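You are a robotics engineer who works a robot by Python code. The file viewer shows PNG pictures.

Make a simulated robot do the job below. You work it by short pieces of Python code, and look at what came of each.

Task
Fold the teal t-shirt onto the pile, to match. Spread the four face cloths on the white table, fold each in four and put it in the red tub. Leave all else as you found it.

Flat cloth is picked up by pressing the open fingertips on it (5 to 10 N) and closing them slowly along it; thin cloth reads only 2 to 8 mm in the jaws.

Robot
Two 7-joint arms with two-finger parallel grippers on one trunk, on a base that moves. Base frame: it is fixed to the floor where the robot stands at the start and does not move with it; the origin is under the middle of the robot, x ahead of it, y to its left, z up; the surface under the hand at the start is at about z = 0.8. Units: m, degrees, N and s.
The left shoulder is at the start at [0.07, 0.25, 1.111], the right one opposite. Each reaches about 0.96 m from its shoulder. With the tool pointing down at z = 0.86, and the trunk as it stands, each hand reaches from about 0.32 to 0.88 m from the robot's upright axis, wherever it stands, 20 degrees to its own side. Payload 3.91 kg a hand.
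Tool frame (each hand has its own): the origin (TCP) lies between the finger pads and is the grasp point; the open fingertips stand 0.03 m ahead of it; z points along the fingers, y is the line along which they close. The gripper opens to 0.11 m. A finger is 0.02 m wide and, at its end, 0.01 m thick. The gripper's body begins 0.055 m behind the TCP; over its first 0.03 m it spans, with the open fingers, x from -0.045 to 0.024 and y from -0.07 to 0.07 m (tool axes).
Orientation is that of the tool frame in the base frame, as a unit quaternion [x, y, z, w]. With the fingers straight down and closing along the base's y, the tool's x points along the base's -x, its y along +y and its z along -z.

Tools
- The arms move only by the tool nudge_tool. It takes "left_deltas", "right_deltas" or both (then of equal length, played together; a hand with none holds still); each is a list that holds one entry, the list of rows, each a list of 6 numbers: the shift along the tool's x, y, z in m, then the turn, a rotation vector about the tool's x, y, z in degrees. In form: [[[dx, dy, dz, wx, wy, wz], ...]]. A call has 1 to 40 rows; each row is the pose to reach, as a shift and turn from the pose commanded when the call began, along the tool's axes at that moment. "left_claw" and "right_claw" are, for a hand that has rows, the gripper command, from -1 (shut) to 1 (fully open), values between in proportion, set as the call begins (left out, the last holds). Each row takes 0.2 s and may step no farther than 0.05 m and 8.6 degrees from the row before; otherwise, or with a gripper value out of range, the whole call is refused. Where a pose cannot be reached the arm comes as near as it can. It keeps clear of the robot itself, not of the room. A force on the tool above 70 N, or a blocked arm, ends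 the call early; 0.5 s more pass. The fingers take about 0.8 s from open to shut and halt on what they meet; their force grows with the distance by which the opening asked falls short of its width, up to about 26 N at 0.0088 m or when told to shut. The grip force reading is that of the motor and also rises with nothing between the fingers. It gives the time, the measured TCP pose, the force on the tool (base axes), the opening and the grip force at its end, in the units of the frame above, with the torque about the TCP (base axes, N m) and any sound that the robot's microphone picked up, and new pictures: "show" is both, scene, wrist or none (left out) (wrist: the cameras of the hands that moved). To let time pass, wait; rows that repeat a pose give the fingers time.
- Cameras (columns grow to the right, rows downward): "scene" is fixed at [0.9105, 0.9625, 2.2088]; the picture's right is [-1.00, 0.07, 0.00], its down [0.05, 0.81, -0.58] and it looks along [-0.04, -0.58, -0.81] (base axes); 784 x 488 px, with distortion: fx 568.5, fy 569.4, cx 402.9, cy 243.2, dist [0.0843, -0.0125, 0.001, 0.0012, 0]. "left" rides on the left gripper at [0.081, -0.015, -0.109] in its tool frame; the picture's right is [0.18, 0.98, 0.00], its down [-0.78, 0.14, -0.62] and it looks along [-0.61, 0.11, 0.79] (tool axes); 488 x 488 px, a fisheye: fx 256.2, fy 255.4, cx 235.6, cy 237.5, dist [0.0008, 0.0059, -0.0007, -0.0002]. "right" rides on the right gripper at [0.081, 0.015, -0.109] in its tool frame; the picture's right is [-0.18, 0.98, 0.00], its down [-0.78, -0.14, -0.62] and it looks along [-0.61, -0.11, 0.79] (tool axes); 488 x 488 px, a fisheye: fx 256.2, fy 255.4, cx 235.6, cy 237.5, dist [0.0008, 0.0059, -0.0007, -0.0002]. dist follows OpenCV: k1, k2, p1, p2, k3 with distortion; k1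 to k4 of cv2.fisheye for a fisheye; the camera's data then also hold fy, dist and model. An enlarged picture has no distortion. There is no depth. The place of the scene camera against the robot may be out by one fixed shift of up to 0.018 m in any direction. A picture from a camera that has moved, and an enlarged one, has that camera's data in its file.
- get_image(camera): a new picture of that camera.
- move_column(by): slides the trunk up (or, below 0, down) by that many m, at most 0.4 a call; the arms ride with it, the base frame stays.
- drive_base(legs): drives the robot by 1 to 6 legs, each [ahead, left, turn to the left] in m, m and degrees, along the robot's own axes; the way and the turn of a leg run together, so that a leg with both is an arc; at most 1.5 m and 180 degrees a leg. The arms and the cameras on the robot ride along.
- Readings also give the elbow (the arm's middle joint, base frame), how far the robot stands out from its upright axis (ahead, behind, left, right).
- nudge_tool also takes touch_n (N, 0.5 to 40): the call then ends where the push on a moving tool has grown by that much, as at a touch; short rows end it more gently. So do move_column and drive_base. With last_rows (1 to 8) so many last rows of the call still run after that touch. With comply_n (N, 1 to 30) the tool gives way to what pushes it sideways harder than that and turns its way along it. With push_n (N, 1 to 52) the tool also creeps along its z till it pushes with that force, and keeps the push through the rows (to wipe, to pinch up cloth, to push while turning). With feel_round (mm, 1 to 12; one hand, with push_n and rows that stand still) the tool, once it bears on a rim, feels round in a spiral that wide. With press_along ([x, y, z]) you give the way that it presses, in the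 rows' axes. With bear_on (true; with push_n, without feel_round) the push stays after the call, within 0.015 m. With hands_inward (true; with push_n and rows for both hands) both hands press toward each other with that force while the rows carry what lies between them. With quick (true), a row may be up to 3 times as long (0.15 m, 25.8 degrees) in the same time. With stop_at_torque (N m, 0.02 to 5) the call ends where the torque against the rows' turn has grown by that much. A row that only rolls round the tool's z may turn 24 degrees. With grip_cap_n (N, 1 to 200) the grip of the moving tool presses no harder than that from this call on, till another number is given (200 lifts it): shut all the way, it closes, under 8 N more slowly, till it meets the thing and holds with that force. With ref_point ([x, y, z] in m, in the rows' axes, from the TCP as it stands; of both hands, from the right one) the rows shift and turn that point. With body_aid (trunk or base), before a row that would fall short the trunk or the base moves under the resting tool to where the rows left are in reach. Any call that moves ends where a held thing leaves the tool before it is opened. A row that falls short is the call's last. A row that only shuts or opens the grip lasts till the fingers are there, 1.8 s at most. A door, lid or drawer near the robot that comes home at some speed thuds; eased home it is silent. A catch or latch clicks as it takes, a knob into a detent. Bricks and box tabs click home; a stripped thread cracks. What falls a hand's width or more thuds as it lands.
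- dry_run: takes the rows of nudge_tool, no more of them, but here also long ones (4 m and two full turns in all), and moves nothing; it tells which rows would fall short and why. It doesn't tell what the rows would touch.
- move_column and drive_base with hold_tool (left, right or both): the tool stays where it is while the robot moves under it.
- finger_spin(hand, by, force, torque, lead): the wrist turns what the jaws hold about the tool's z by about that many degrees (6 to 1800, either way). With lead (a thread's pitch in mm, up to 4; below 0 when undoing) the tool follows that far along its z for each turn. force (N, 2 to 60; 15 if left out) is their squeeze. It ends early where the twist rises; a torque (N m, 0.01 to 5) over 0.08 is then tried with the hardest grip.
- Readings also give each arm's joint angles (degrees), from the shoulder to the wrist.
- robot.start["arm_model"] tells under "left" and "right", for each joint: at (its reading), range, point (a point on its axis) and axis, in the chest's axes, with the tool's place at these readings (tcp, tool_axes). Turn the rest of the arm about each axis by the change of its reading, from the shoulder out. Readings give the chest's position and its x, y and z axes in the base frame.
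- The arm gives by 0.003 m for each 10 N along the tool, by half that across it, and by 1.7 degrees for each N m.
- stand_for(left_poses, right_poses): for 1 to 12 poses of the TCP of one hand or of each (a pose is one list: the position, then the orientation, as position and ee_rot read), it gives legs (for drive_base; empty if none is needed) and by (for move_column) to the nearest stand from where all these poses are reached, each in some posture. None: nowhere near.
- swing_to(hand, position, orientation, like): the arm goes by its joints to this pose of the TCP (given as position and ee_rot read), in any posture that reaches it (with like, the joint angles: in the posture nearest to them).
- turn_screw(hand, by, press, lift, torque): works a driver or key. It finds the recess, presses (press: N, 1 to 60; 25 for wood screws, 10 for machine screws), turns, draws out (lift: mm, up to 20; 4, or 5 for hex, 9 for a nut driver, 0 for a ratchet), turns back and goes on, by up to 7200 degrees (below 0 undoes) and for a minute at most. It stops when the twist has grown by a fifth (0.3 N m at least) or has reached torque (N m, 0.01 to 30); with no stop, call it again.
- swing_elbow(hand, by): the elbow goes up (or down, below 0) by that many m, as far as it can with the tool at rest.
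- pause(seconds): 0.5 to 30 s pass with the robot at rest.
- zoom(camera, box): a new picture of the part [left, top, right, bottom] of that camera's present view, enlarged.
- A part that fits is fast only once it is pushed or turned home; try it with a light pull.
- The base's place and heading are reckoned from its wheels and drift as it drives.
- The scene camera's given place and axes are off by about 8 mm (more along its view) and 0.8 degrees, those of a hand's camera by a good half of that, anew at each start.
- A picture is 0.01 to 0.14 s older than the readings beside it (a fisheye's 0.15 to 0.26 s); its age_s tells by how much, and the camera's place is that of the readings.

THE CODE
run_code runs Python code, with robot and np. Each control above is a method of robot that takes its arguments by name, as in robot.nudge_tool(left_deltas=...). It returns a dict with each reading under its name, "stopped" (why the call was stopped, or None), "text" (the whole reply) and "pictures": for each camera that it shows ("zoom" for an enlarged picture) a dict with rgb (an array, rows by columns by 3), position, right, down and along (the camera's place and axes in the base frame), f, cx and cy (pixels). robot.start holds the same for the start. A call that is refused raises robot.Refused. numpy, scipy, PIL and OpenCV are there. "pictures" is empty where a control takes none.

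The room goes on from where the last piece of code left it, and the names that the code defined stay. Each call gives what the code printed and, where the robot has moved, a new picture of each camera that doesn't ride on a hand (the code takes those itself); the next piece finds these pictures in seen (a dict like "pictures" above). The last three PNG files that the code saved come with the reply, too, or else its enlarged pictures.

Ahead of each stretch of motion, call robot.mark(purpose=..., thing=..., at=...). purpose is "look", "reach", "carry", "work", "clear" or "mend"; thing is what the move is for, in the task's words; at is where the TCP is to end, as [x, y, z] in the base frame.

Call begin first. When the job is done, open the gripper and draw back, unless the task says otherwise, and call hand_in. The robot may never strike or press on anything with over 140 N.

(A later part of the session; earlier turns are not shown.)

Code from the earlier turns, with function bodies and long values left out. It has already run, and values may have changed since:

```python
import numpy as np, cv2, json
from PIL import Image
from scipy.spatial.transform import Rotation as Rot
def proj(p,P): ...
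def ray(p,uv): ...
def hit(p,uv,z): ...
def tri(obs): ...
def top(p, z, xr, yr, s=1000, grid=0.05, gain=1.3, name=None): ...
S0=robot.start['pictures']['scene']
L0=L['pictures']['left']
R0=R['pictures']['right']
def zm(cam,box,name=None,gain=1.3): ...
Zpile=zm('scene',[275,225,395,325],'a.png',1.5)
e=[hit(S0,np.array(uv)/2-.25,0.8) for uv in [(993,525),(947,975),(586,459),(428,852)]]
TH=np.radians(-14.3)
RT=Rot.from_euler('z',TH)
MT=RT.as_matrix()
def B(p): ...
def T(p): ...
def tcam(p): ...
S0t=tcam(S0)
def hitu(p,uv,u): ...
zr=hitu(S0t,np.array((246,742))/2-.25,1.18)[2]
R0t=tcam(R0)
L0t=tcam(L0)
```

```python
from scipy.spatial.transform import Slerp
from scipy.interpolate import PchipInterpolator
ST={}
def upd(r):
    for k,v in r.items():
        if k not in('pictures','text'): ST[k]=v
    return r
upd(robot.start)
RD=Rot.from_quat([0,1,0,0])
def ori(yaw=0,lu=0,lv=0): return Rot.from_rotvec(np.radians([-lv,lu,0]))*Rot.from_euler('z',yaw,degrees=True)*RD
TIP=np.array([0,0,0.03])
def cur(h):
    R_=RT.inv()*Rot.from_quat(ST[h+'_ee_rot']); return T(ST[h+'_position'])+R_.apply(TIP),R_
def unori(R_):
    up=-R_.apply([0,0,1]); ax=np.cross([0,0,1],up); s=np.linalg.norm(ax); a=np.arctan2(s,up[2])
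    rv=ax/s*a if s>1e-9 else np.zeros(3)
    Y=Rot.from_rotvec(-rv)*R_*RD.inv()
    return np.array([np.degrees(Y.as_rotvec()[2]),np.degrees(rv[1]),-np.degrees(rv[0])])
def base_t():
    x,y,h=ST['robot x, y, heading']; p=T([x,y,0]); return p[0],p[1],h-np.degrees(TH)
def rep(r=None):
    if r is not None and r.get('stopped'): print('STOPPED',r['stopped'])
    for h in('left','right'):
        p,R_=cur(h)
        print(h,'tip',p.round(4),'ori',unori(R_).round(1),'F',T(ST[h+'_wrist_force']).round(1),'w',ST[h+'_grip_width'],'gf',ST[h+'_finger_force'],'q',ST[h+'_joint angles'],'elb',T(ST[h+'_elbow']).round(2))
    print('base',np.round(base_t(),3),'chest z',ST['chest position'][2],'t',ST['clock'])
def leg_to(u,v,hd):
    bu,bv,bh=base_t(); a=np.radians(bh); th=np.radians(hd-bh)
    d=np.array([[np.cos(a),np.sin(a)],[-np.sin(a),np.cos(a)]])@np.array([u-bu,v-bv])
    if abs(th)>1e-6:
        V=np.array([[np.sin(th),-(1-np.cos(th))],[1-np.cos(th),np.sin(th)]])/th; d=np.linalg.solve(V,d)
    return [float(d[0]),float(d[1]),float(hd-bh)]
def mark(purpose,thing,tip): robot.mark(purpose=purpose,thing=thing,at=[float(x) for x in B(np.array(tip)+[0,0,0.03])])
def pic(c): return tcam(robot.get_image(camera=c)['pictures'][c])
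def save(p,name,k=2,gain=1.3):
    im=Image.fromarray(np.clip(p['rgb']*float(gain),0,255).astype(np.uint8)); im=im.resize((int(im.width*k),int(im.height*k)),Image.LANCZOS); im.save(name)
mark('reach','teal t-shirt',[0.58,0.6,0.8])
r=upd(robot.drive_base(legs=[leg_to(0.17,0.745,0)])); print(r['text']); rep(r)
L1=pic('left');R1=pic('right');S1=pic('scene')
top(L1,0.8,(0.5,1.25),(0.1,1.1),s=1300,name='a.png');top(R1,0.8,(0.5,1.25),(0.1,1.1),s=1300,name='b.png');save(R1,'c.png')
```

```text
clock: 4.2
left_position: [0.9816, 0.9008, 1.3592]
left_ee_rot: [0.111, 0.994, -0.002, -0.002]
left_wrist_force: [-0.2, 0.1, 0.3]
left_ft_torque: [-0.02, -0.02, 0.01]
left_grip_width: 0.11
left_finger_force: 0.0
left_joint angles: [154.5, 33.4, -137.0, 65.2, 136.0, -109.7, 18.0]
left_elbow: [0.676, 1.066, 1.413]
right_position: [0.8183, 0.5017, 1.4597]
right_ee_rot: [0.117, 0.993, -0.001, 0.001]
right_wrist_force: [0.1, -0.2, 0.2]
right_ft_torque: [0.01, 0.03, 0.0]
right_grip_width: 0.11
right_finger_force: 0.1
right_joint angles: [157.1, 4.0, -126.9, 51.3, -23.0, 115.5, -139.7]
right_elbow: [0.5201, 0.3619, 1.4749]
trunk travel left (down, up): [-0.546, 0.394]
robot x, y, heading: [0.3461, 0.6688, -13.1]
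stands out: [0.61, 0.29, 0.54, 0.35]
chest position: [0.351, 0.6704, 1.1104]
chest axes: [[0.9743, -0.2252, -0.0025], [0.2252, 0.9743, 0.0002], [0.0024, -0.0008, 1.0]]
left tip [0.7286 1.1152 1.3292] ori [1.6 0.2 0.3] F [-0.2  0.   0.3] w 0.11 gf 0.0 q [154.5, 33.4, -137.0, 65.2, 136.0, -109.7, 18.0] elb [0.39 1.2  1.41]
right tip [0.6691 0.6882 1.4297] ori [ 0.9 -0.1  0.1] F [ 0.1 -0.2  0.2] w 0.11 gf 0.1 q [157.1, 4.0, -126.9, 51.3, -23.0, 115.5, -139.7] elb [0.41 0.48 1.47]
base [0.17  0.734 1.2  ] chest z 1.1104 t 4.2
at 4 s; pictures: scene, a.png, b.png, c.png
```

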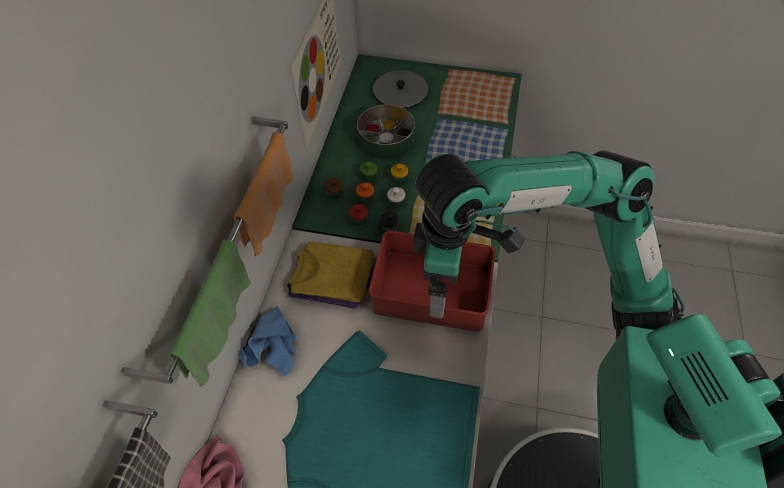

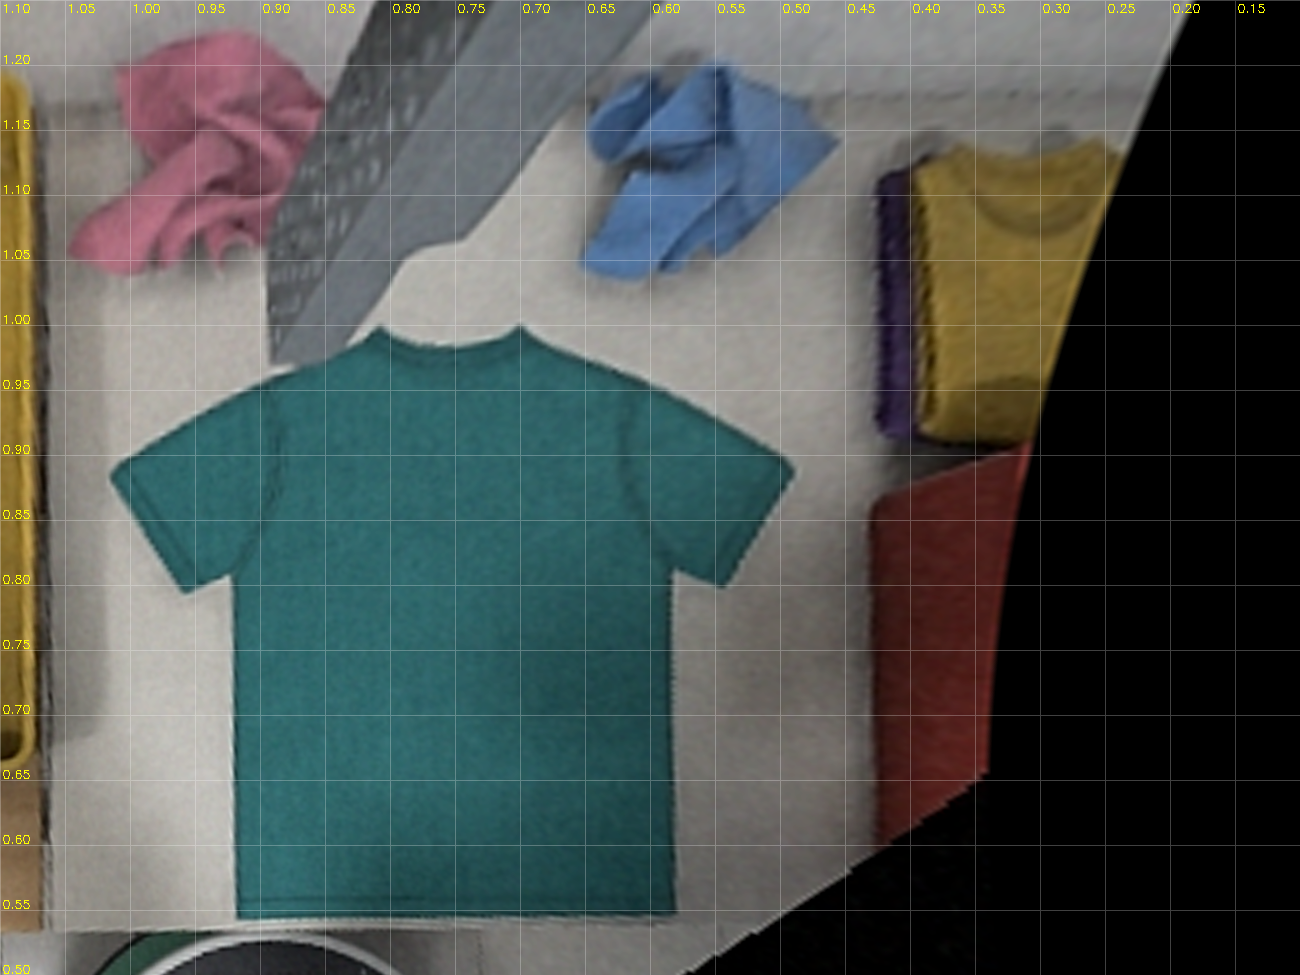

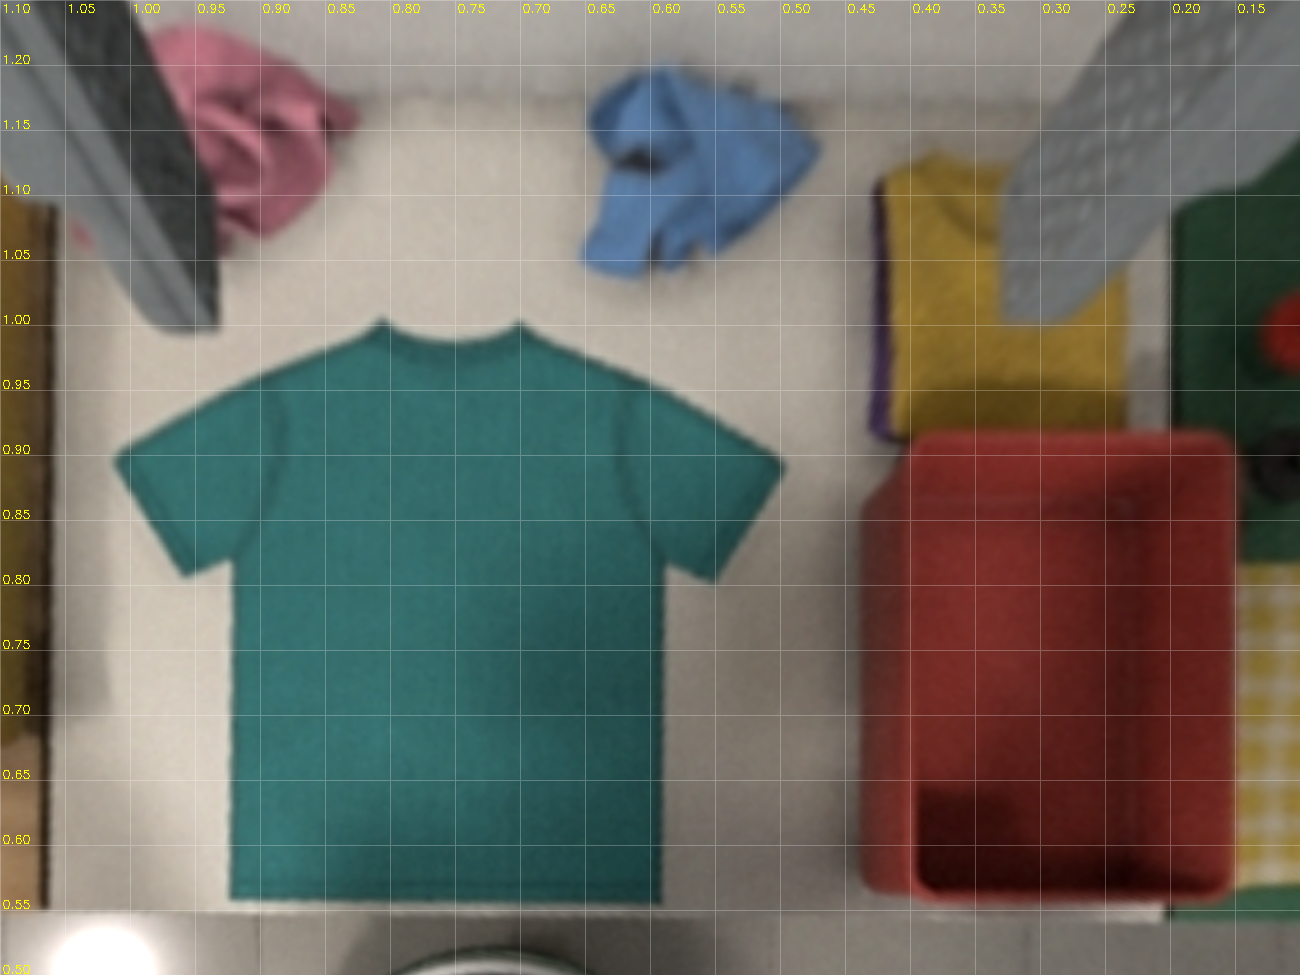

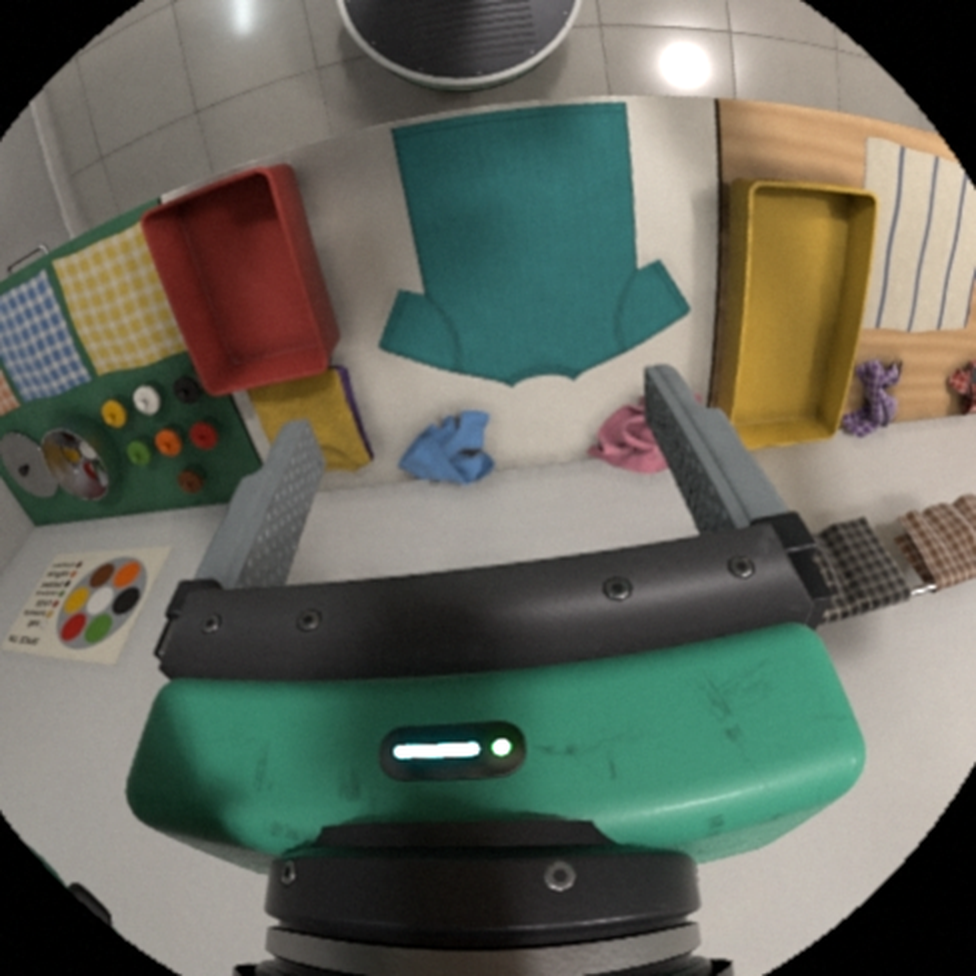

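```python
AM=robot.start['arm_model']
def chest():
    A=np.array(ST['chest axes']).T
    return T(ST['chest position']), MT.T@A
def fk(h,q,ch=None):
    m=AM[h]; Rm=np.eye(3); t=np.zeros(3); pts=[]
    for i in range(7):
        p=np.array(m['point'][i]); a=np.array(m['axis'][i]); a=a/np.linalg.norm(a)
        pts.append(Rm@p+t)
        Ri=Rot.from_rotvec(a*np.radians(q[i]-m['at'][i])).as_matrix()
        t=t+Rm@(p-Ri@p); Rm=Rm@Ri
    c,A=ch if ch is not None else chest()
    tcp=Rm@np.array(m['tcp'])+t; Rt=Rm@np.array(m['tool_axes']).T
    return c+A@tcp, Rot.from_matrix(A@Rt), [c+A@p for p in pts]
for h in('left','right'):
    p,R_,pts=fk(h,ST[h+'_joint angles']); print(p,T(ST[h+'_position']),unori(R_),pts[3],T(ST[h+'_elbow']))
def W(u,v,z,yaw=0,lu=0,lv=0): return np.array([u,v,z,yaw,lu,lv],float)
def curW(h,ref=None):
    p,R_=cur(h); o=unori(R_)
    if ref is not None: o[0]+=360*np.round((ref-o[0])/360)
    return np.r_[p,o]
def WR(w): return ori(*w[3:6])
def path(ws,step=0.04,ang=7.0,ease=True,nmin=1):
    # ws: dict hand -> list of waypoints (same count); returns dict hand -> list of W, timed together
    hs=list(ws); A={h:np.array([curW(h,ws[h][0][3])]+list(ws[h])) for h in hs}
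    def cost(a,b):
        Ra,Rb=WR(a),WR(b)
        return max(np.linalg.norm((a[:3]-Ra.apply(TIP))-(b[:3]-Rb.apply(TIP)))/step,np.degrees((Ra.inv()*Rb).magnitude())/ang)
    def cost0(a,b): return max(np.linalg.norm(a[:3]-b[:3])/step,np.linalg.norm(a[3:]-b[3:])/ang)
    n=len(A[hs[0]]); s=np.r_[0,np.cumsum([max(max(cost0(A[h][i],A[h][i+1]) for h in hs),1e-3) for i in range(n-1)])]
    F={h:PchipInterpolator(s,A[h],axis=0) for h in hs}
    ss=np.linspace(0,s[-1],120); D={h:F[h](ss) for h in hs}
    c=np.r_[0,np.cumsum([max(cost(D[h][i],D[h][i+1]) for h in hs)+1e-6 for i in range(len(ss)-1)])]
    N=max(nmin,int(np.ceil(c[-1]+(1.0 if ease else 0))))
    w=np.ones(N)
    if ease and N>=3: w[0]=.6; w[-1]=.4
    tt=np.interp(np.cumsum(w)/w.sum()*c[-1],c,ss)
    return {h:list(F[h](tt)) for h in hs}
def rows_of(h,Ws):
    p0,R0=cur(h); t0=p0-R0.apply(TIP); out=[]
    for w in Ws:
        R_=WR(w); t=w[:3]-R_.apply(TIP)
        out.append([round(float(x),5) for x in np.r_[R0.inv().apply(t-t0),np.degrees((R0.inv()*R_).as_rotvec())]])
    return out
def claw(w): return float(np.clip(w/0.055-1,-1,1))
def play(P,lw=None,rw=None,dry=False,**kw):
    a={h+'_deltas':[rows_of(h,P[h])] for h in P}
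    if dry: return robot.dry_run(**a)
    if lw is not None: a['left_claw']=claw(lw)
    if rw is not None: a['right_claw']=claw(rw)
    return upd(robot.nudge_tool(**a,**kw))
def go(left=None,right=None,lw=None,rw=None,step=0.04,ang=7.0,dry=False,hold=0,nmin=1,**kw):
    ws={h:w for h,w in(('left',left),('right',right)) if w is not None}
    P=path(ws,step,ang,nmin=nmin)
    for h in P: P[h]=P[h]+[P[h][-1]]*hold
    n=len(next(iter(P.values())))
    if dry:
        k=np.unique(np.linspace(0,n-1,min(n,40)).round().astype(int))
        r=play({h:[P[h][i] for i in k] for h in P},dry=True); print(n,'rows:',r['text']); return r
    for i in range(0,n,40):
        r=play({h:P[h][i:i+40] for h in P},lw,rw,**kw)
        if r['stopped']: print('STOPPED',r['stopped']); break
    return r
r=go(right=[W(.58,.605,.9),W(.58,.605,.8),W(.58,.66,.86,0,0,20),W(.58,.73,.81,0,0,40)],left=[W(.87,.55,.9),W(.87,.55,.8),W(.87,.66,.91,0,0,20),W(.87,.79,.81,0,0,40)],dry=True)
print({k:v for k,v in r.items() if k!='text'})
r=go(left=[W(.58,.605,.9),W(.58,.605,.8),W(.58,.66,.86,0,0,20),W(.58,.73,.81,0,0,40)],right=[W(.87,.55,.9),W(.87,.55,.8),W(.87,.66,.91,0,0,20),W(.87,.79,.81,0,0,40)],dry=True)
```

```text
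[0.7238769  1.11406231 1.36200996] [0.72868913 1.1153436  1.3592    ] [ 1.50749268 -0.01411251  0.17724501] [0.39062519 1.19846022 1.41343723] [0.39175369 1.1999421  1.413     ]
[0.66390915 0.68664375 1.46155038] [0.66902617 0.68827448 1.4597    ] [ 0.85846239 -0.23853977 -0.03082896] [0.4132836  0.47796361 1.47450463] [0.41459614 0.47915098 1.4749    ]
32 rows: left hand would fall short: row 18, 19, 20, 21, 22, 23 (row 18: joint 2 at its end (1 is at the shoulder); short by 0.006 m and 0.0 degrees; another posture of the arm reaches the last pose; with body_aid the robot looks for a place from which the rows are in reach)
{'stopped': None, 'left hand would fall short': 'row 18, 19, 20, 21, 22, 23 (row 18: joint 2 at its end (1 is at the shoulder); short by 0.006 m and 0.0 degrees; another posture of the arm reaches the last pose; with body_aid the robot looks for a place from which the rows are in reach)', 'pictures': {}}
31 rows: right hand would fall short: row 31 (row 31: joint 2 at its end (1 is at the shoulder); short by 0.016 m and 1.0 degrees; no clear posture reaches the last pose from here; it does with the base 0.1 m ahead and 0.0 to the left; it does with the tool turned by [17.0, -21.0, 14.0] degrees about the base axes; with body_aid the robot looks for a place from which the rows are in reach)
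at 4 s; pictures: scene
```

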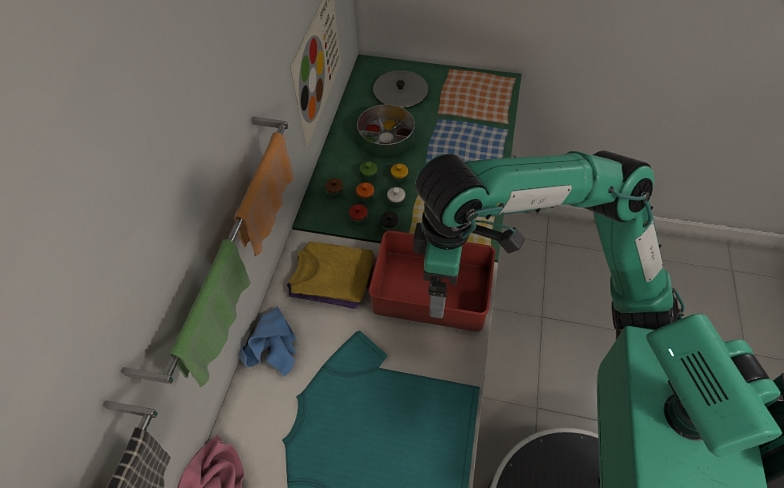

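```python
mark('reach','teal t-shirt',[0.872,0.535,0.8])
r=go(left=[W(.60,.72,1.0),W(.568,.615,.865)],right=[W(.84,.56,1.04),W(.872,.537,.865)],lw=.042,rw=.042,step=.045)
rep(r)
L2=pic('left');R2=pic('right');S2=pic('scene')
top(L2,0.8,(0.45,1.05),(0.35,1.0),s=1500,name='a.png');top(R2,0.8,(0.55,1.15),(0.25,0.9),s=1500,name='b.png');save(L2,'c.png')
```

```text
left tip [0.5673 0.6164 0.8652] ori [0.2 0.1 0.1] F [-0.2 -0.1  0. ] w 0.0426 gf 0.0 q [124.3, -10.7, -121.6, 106.4, 120.3, -48.8, 94.5] elb [0.57 0.9  1.32]
right tip [0.8712 0.5379 0.8659] ori [ 0.3  0.  -0. ] F [-0.2 -0.   0.1] w 0.0417 gf 0.0 q [107.9, 28.8, -124.1, 78.5, -68.5, 69.5, -138.0] elb [0.6  0.32 1.21]
base [0.17  0.734 1.2  ] chest z 1.1112 t 8.7
at 9 s; pictures: scene, a.png, b.png, c.png
```

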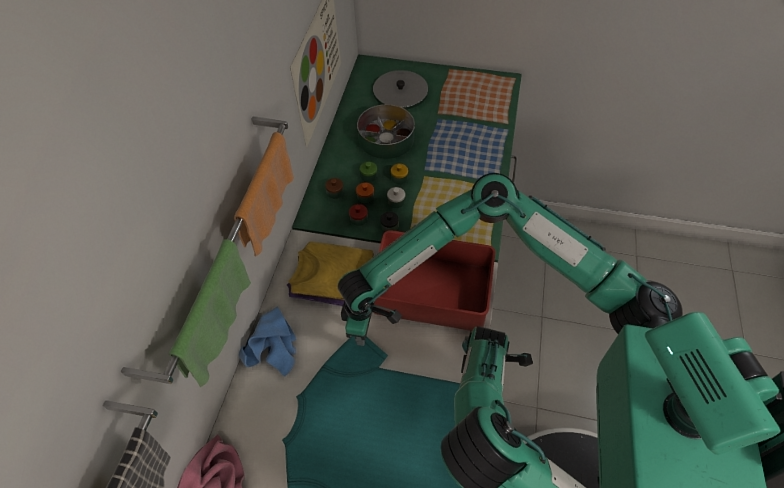

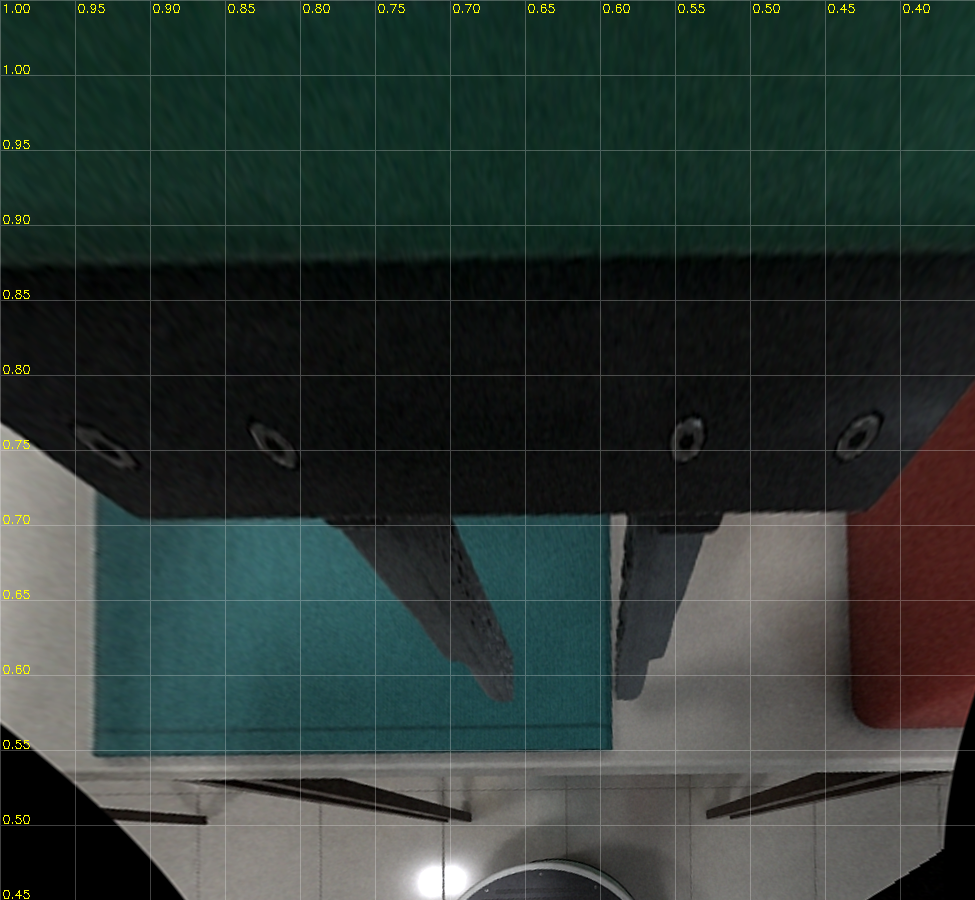

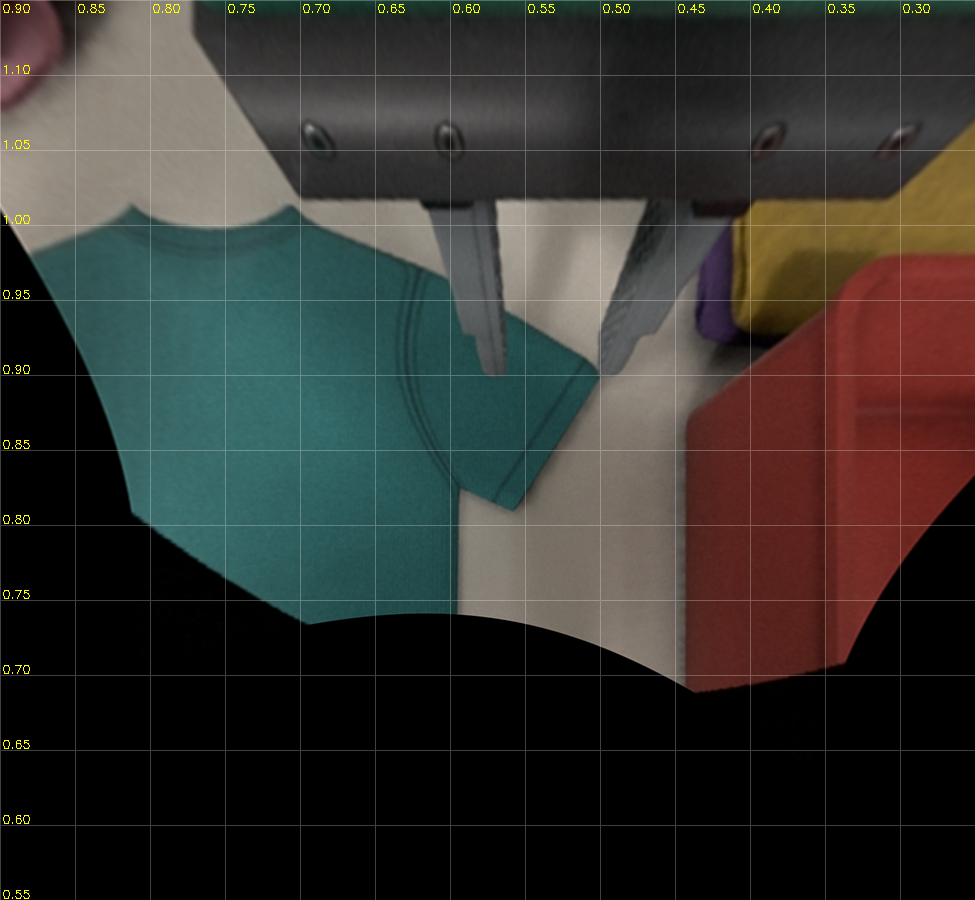

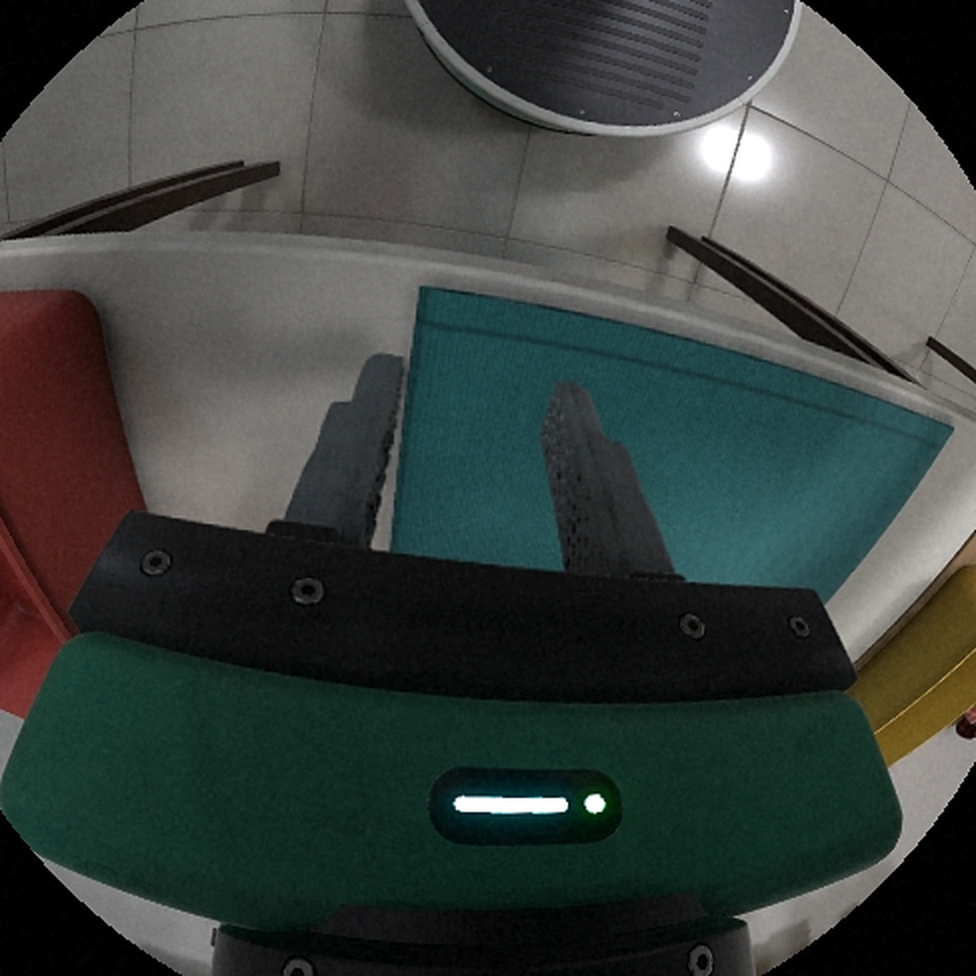

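```python
from scipy.optimize import least_squares
def tv(p,px,s,x1,y1,z=0.8): return proj(p,[x1-px[1]/s,y1-px[0]/s,z])
OBS=[]
def addobs(cam,p,d,s,x1,y1,sig):
    for k,px in d.items(): OBS.append((cam,p,k,tv(p,px,s,x1,y1),sig))
addobs('left',L1,dict(hR=(676,912),hL=(238,918),aR=(674,569),aL=(232,575),lR=(724,587),tR=(795,471),nR=(520,325),nL=(380,326),tL=(110,477),lL=(186,594)),1300,1.25,1.1,.7)
addobs('right',R1,dict(hR=(662,903),hL=(230,899),aR=(665,562),aL=(232,560),lR=(714,582),tR=(786,467),nR=(520,321),nL=(382,317),tL=(113,463),lL=(186,577)),1300,1.25,1.1,.7)
addobs('scene',S0t,dict(hR=(680,905),aR=(684,560),lR=(734,581),tR=(808,464),nR=(537,312),nL=(396,311)),1300,1.25,1.1,.5)
addobs('left',L2,dict(hR=(612,749),hL=(93,755)),1500,1.05,1.0,1.5)
addobs('right',R2,dict(aR=(459,487),lR=(514,511),tR=(599,374),nR=(291,204),nL=(132,203)),1500,1.15,.9,1.5)
keys=sorted({o[2] for o in OBS})
def corr(p,x):
    A=np.stack([p['right'],p['down'],p['along']],1); q=dict(p)
    q['position']=p['position']+A@x[:3]; A2=A@Rot.from_rotvec(x[3:6]).as_matrix()
    q['right'],q['down'],q['along']=A2.T
    return q
ci={'left':0,'right':6,'scene':12}
pl,Rl=cur('left');pr,Rr=cur('right')
FO=[('left',L2,pl+Rl.apply([.008,-.0213,0]),(202,178.5)),('left',L2,pl+Rl.apply([.008,.0213,0]),(278,190.5)),
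    ('right',R2,pr+Rr.apply([.008,-.021,0]),tv(R2,(599,376),1500,1.15,.9)),('right',R2,pr+Rr.apply([.008,.021,0]),tv(R2,(505,376),1500,1.15,.9))]
def res(x):
    out=[]
    for cam,p,k,uv,sig in OBS:
        i=19+2*keys.index(k); out+=list((proj(corr(p,x[ci[cam]:ci[cam]+6]),[x[i],x[i+1],x[18]])-uv)/sig)
    for cam,p,P,uv in FO: out+=list((proj(corr(p,x[ci[cam]:ci[cam]+6]),P)-uv)/np.array([1.5,3]))
    for c,(a,b) in {'left':(.003,.3),'right':(.003,.3),'scene':(.015,.6)}.items():
        out+=list(x[ci[c]:ci[c]+3]/a)+list(x[ci[c]+3:ci[c]+6]/np.radians(b))
    return np.array(out)
x0=np.zeros(19+2*len(keys)); x0[18]=.8
for cam,p,k,uv,sig in OBS: i=19+2*keys.index(k); x0[i:i+2]=hit(p,uv,.8)[:2]
so=least_squares(res,x0); x=so.x
print(np.sqrt(np.mean(so.fun**2)),'z',x[18])
CAL={c:x[i:i+6].copy() for c,i in ci.items()}
for c in CAL: print(c,(CAL[c][:3]*1000).round(1),np.degrees(CAL[c][3:]).round(2))
SH={k:x[19+2*i:21+2*i] for i,k in enumerate(keys)}
for k in SH: print(k,SH[k].round(4))
def pic(c): return corr(tcam(robot.get_image(camera=c)['pictures'][c]),CAL[c])
def zoom(c,box): return corr(tcam(robot.zoom(camera=c,box=[int(b) for b in box])['pictures']['zoom']),CAL[c])
```

```text
0.6709244732997528 z 0.8049071213973148
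left [-1.7  3.8  8.7] [-0.42 -0.02  0.32]
right [-2.5 -2.8 -3.3] [-0.42  0.64 -0.26]
scene [-2.1  7.5  9.9] [-0.36 -0.27 -0.54]
aL [0.8178 0.926 ]
aR [0.8208 0.593 ]
hL [0.557  0.9238]
hR [0.5587 0.593 ]
lL [0.8039 0.9611]
lR [0.8056 0.5559]
nL [1.0072 0.8129]
nR [1.0069 0.7065]
tL [0.8924 1.0183]
tR [0.8948 0.5011]
at 9 s; pictures: none, as the robot has not moved
```

```python
r=go(left=[W(.573,.621,.811)],right=[W(.877,.539,.811)],step=.03)
def still(hs,n): return {h:[curW(h)]*n for h in hs}
r=play(still(['left','right'],4),push_n=7); print(r['text'][-300:]); rep(r)
```

```text
urn about the tool's z of: [310.0, -30.0]
trunk travel left (down, up): [-0.546, 0.394]
robot x, y, heading: [0.3461, 0.6689, -13.1]
stands out: [0.76, 0.29, 0.32, 0.51]
chest position: [0.3519, 0.669, 1.1099]
chest axes: [[0.9743, -0.2252, -0.0034], [0.2252, 0.9743, 0.0011], [0.0031, -0.0018, 1.0]]
left tip [0.5722 0.6215 0.802 ] ori [-0.4 -0.1 -0.2] F [0.  0.  0.8] w 0.0426 gf 0.1 q [114.4, -10.8, -123.7, 104.8, 108.6, -49.3, 99.6] elb [0.6  0.9  1.26]
right tip [0.8773 0.539  0.8047] ori [-0.2 -0.   0.1] F [-0.6 -0.5  8.7] w 0.0417 gf 0.2 q [102.4, 27.1, -125.2, 75.5, -70.6, 65.1, -137.8] elb [0.61 0.33 1.18]
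base [0.17  0.734 1.2  ] chest z 1.1099 t 10.8
at 11 s; pictures: scene
```

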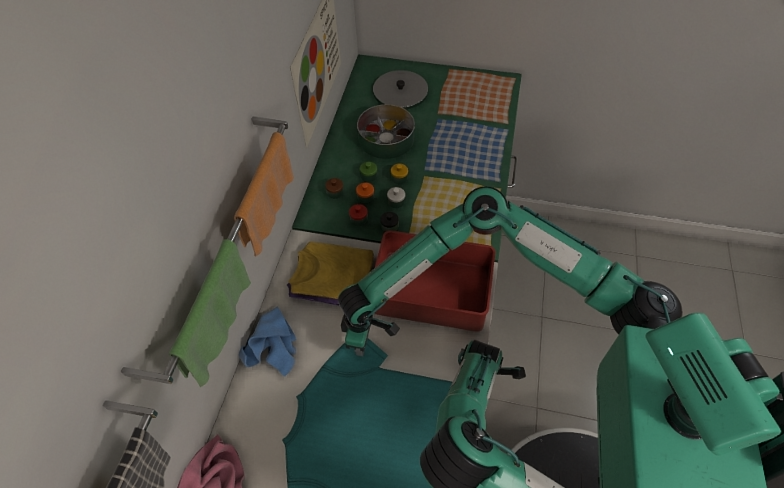

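```python
print(r['text'])
r=play(still(['left'],3),push_n=7); print(r['text']); rep(r)
def both(name='a.png',gain=1.5,box=(110,90,370,330),k=3):
    ims=[]
    for c in('left','right'):
        p=pic(c); im=np.clip(p['rgb']*float(gain),0,255).astype(np.uint8)[box[1]:box[3],box[0]:box[2]]
        ims.append(cv2.resize(im[::-1,::-1],None,fx=k,fy=k,interpolation=cv2.INTER_CUBIC))
    Image.fromarray(np.hstack(ims)).save(name)
both()
```

```text
clock: 10.8
left_position: [0.7079, 0.4608, 0.832]
left_ee_rot: [0.128, 0.992, 0.002, 0.001]
left_wrist_force: [0.0, 0.0, 0.8]
left_mean force: [0.04, -0.04, 0.32]
left_ft_torque: [0.01, 0.01, 0.01]
left_grip_width: 0.0426
left_finger_force: 0.1
left_joint angles: [114.4, -10.8, -123.7, 104.8, 108.6, -49.3, 99.6]
left_elbow: [0.8031, 0.7291, 1.261]
right_position: [0.9833, 0.3057, 0.8347]
right_ee_rot: [0.126, 0.992, -0.001, 0.0]
right_wrist_force: [-0.7, -0.3, 8.7]
right_mean force: [-0.09, -0.18, 3.6]
right_ft_torque: [-0.15, 0.08, 0.01]
right_grip_width: 0.0417
right_finger_force: 0.2
right_joint angles: [102.4, 27.1, -125.2, 75.5, -70.6, 65.1, -137.8]
right_elbow: [0.6712, 0.168, 1.1771]
left joints allow a turn about the tool's z of: [270.0, -80.0]
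right joints allow a turn about the tool's z of: [310.0, -30.0]
trunk travel left (down, up): [-0.546, 0.394]
robot x, y, heading: [0.3461, 0.6689, -13.1]
stands out: [0.76, 0.29, 0.32, 0.51]
chest position: [0.3519, 0.669, 1.1099]
chest axes: [[0.9743, -0.2252, -0.0034], [0.2252, 0.9743, 0.0011], [0.0031, -0.0018, 1.0]]
clock: 11.6
left_position: [0.7079, 0.4609, 0.8308]
left_ee_rot: [0.127, 0.992, 0.002, 0.002]
left_wrist_force: [0.4, 0.1, 7.0]
left_mean force: [-0.06, 0.11, 4.23]
left_ft_torque: [0.11, 0.01, -0.01]
left_grip_width: 0.0423
left_finger_force: 0.1
left_joint angles: [114.3, -10.9, -123.8, 104.7, 108.5, -49.3, 99.7]
left_elbow: [0.8029, 0.7281, 1.26]
right_position: [0.9833, 0.3058, 0.8347]
right_ee_rot: [0.126, 0.992, -0.001, 0.0]
right_wrist_force: [-0.2, -0.4, 8.3]
right_mean force: [-0.55, -0.38, 8.41]
right_ft_torque: [-0.15, 0.08, 0.01]
right_grip_width: 0.0417
right_finger_force: 0.3
right_joint angles: [102.3, 27.0, -125.2, 75.4, -70.6, 65.1, -137.9]
right_elbow: [0.6712, 0.168, 1.1771]
left joints allow a turn about the tool's z of: [270.0, -80.0]
trunk travel left (down, up): [-0.546, 0.394]
robot x, y, heading: [0.3461, 0.6689, -13.1]
stands out: [0.76, 0.29, 0.32, 0.51]
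chest position: [0.3516, 0.6692, 1.1099]
chest axes: [[0.9743, -0.2251, -0.003], [0.2251, 0.9743, 0.0009], [0.0027, -0.0016, 1.0]]
left tip [0.5722 0.6216 0.8008] ori [-0.3 -0.2 -0.3] F [0.4 0.2 7. ] w 0.0423 gf 0.1 q [114.3, -10.9, -123.8, 104.7, 108.5, -49.3, 99.7] elb [0.6  0.9  1.26]
right tip [0.8773 0.5391 0.8047] ori [-0.2 -0.   0.1] F [-0.1 -0.4  8.3] w 0.0417 gf 0.3 q [102.3, 27.0, -125.2, 75.4, -70.6, 65.1, -137.9] elb [0.61 0.33 1.18]
base [0.17  0.734 1.2  ] chest z 1.1099 t 11.6
at 13 s; pictures: scene, a.png
```

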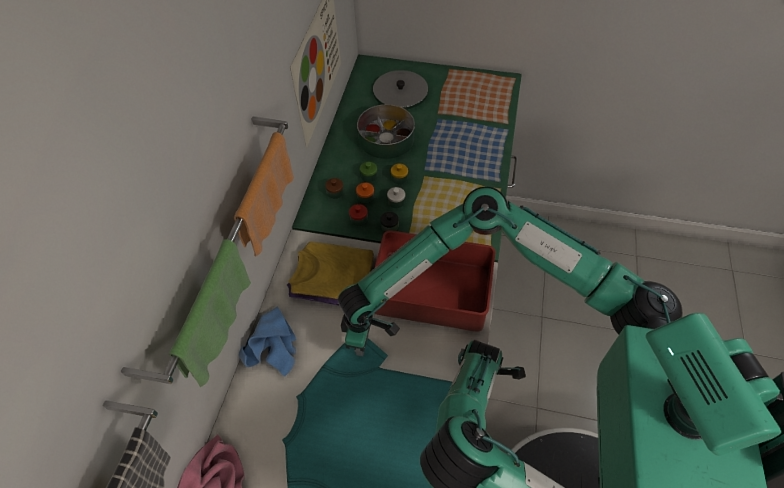

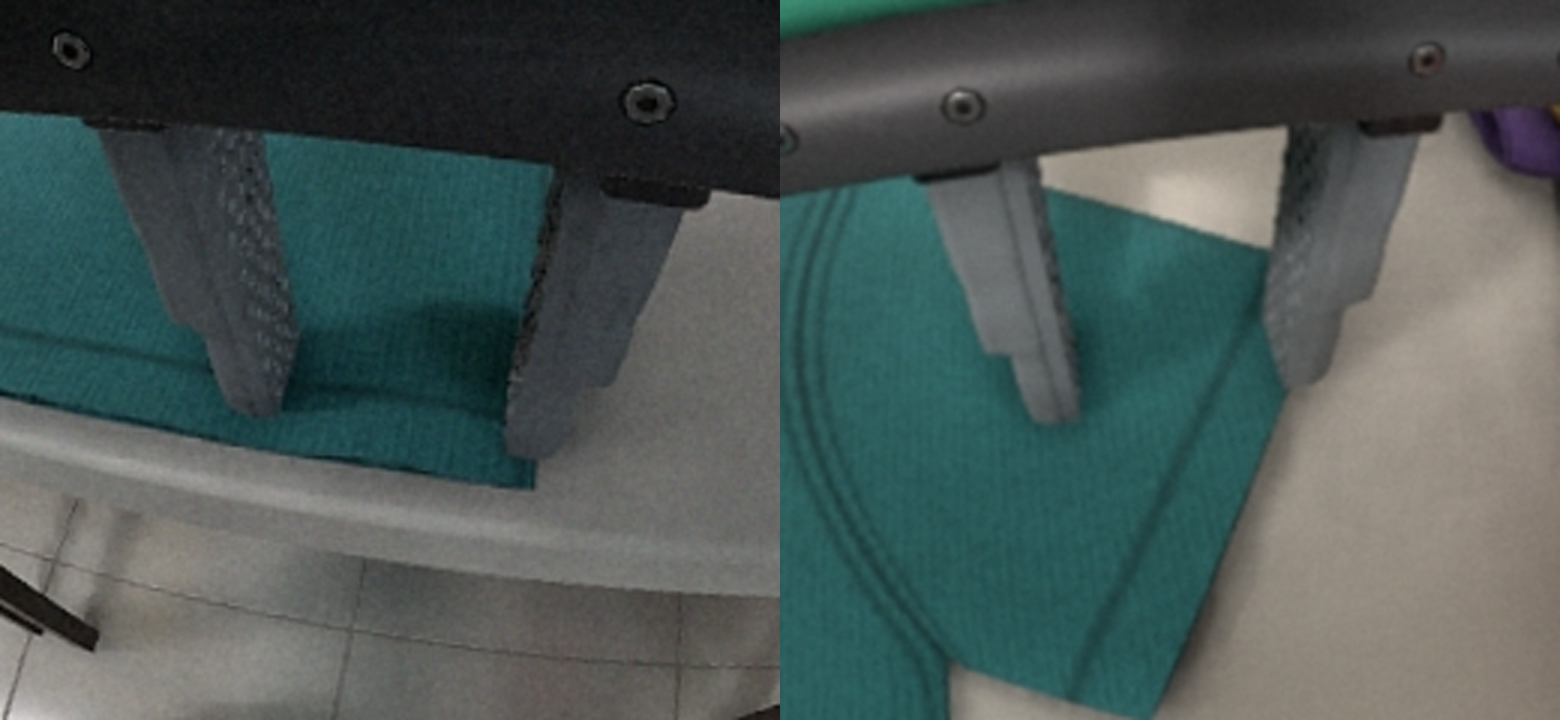

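```python
mark('work','teal t-shirt',[0.877,0.555,0.803])
P={h:[curW(h)+np.array([0,.016*min(1,(i+1)/4),0,0,0,0]) for i in range(6)] for h in('left','right')}
t0=ST['clock']
r=play(P,lw=0,rw=0,push_n=7,grip_cap_n=7); rep(r); both()
```

```text
left tip [0.5723 0.6378 0.8009] ori [-0.4  0.1 -0.5] F [0.7 0.7 7. ] w 0.0188 gf 0.4 q [114.6, -9.1, -124.4, 106.9, 107.6, -48.9, 99.8] elb [0.6  0.92 1.26]
right tip [0.8766 0.5559 0.8049] ori [-0.2 -0.1  0.2] F [ 0.1 -1.   7.2] w 0.0193 gf 0.7 q [102.1, 25.5, -124.8, 75.3, -70.7, 65.2, -136.3] elb [0.61 0.34 1.18]
base [0.17  0.734 1.2  ] chest z 1.1098 t 14.8
at 16 s; pictures: scene, a.png
```

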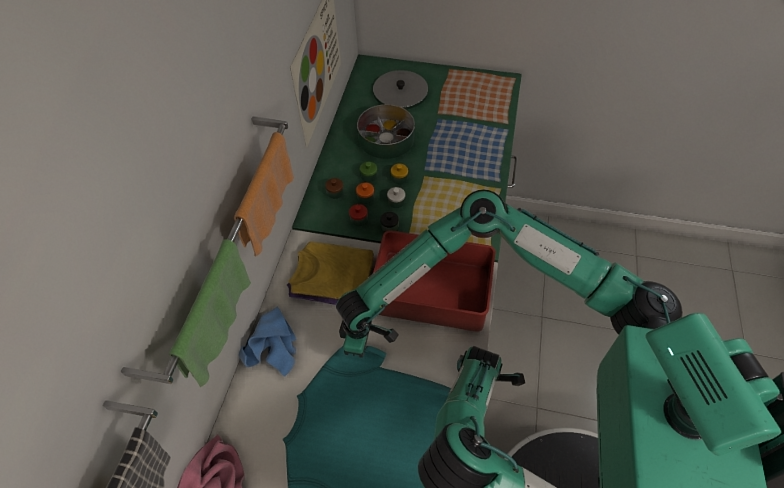

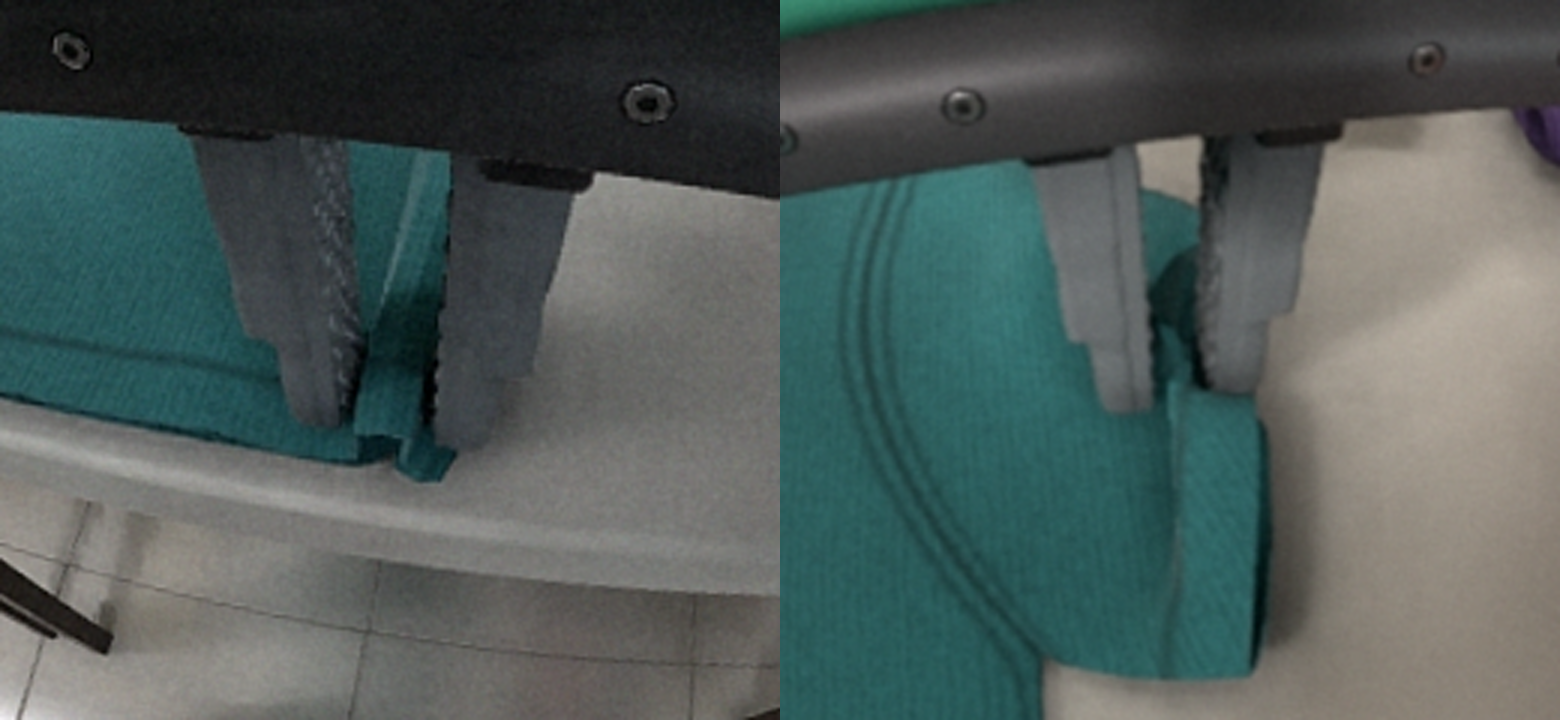

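```python
r=play(still(['left','right'],3),lw=0,rw=0,grip_cap_n=200); rep(r); both()
```

```text
left tip [0.5722 0.6376 0.8011] ori [-0.2 -0.2 -0.3] F [1.2 0.6 6.9] w 0.0036 gf 26.6 q [114.7, -9.0, -124.4, 107.1, 107.3, -48.6, 100.3] elb [0.6  0.92 1.26]
right tip [0.8767 0.5561 0.805 ] ori [-0.3 -0.2 -0.1] F [-0.7  0.1  6.9] w 0.0039 gf 10.3 q [102.1, 25.7, -124.6, 75.3, -70.7, 65.0, -136.3] elb [0.61 0.34 1.18]
base [0.17  0.734 1.2  ] chest z 1.1098 t 16.4
at 16 s; pictures: scene, a.png
```

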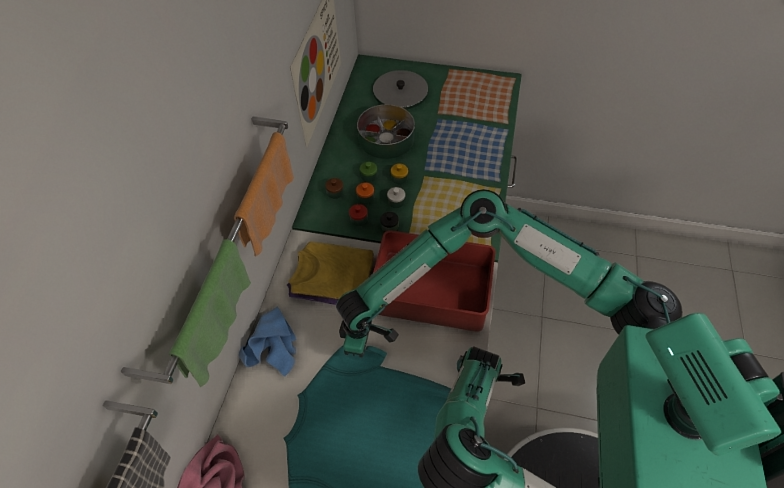

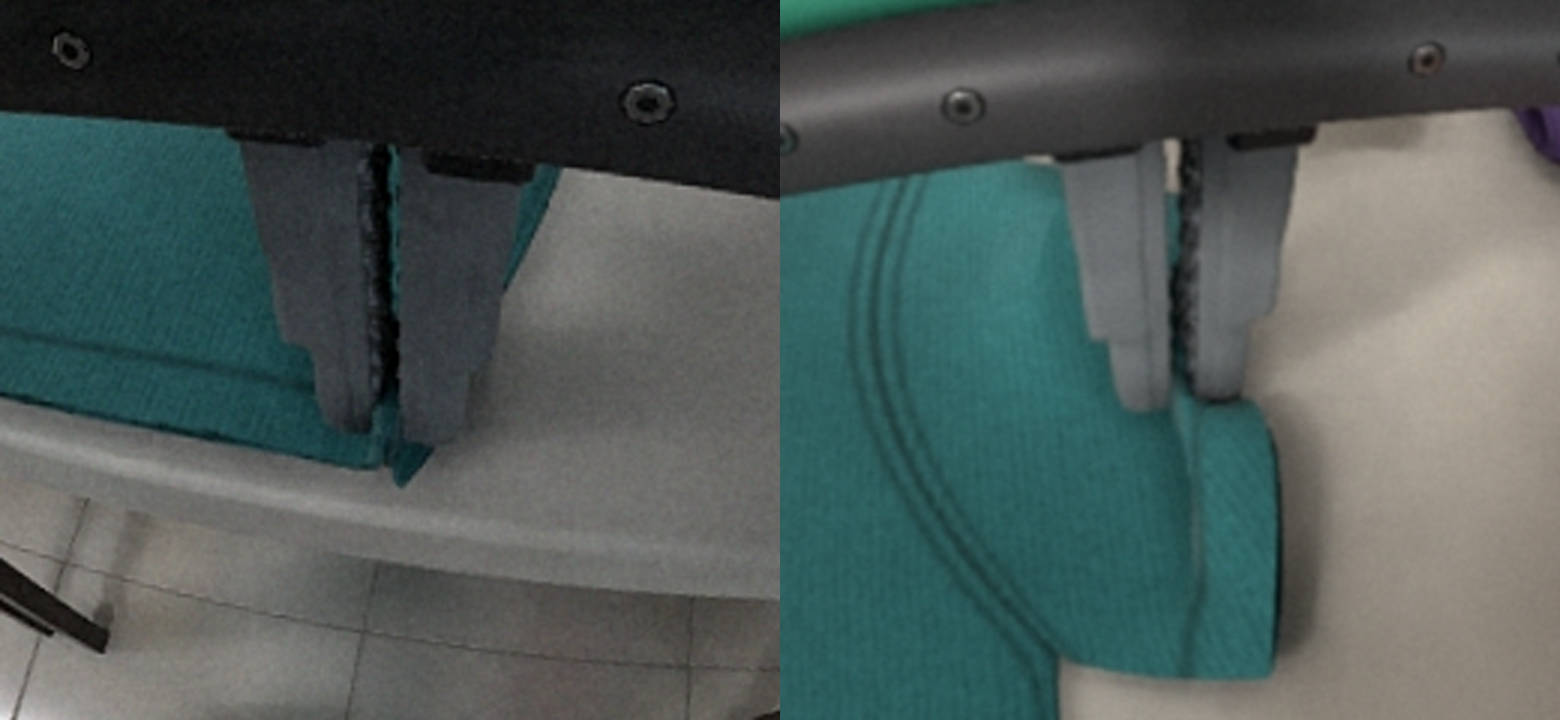

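```python
def arc(a,b,hgt,o0,o1,n=6):
    a=np.array(a,float);b=np.array(b,float);o0=np.array(o0,float);o1=np.array(o1,float);out=[]
    for i in range(1,n+1):
        t=i/n; s=(1-np.cos(np.pi*t))/2; s=.6*s+.4*t
        p=a+(b-a)*s; p[2]+=hgt*np.sin(np.pi*t); out.append(np.r_[p,o0+(o1-o0)*t])
    return out
lwp=arc(cur('left')[0],[.573,.692,.819],.028,[0,0,0],[0,0,35]); rwp=arc(cur('right')[0],[.877,.774,.824],.085,[0,0,0],[0,-10,35])
r=go(left=lwp,right=rwp,dry=True)
if 'short' not in r['text']:
    mark('work','teal t-shirt',[.877,.774,.824])
    r=go(left=lwp,right=rwp,step=.025); rep(r); both(box=(60,60,420,330),k=2.2)
    save(zoom('scene',[240,290,520,488]),'b.png',1.6,1.5)
```

```text
9 rows: every row is in reach
left tip [0.5737 0.6914 0.8158] ori [ 0.1  0.3 35. ] F [ 0.5 -0.3  0.4] w 0.0036 gf 26.2 q [106.4, 20.6, -126.9, 125.1, 70.7, -22.2, 111.4] elb [0.6  1.12 1.21]
right tip [0.8771 0.7753 0.8201] ori [  0.2 -10.   35. ] F [-0.3  0.8  0.4] w 0.0036 gf 9.8 q [93.1, -15.5, -122.1, 44.7, -90.5, 94.4, -120.4] elb [0.63 0.62 1.12]
base [0.17  0.734 1.2  ] chest z 1.1096 t 20.4
at 20 s; pictures: scene, a.png, b.png
```

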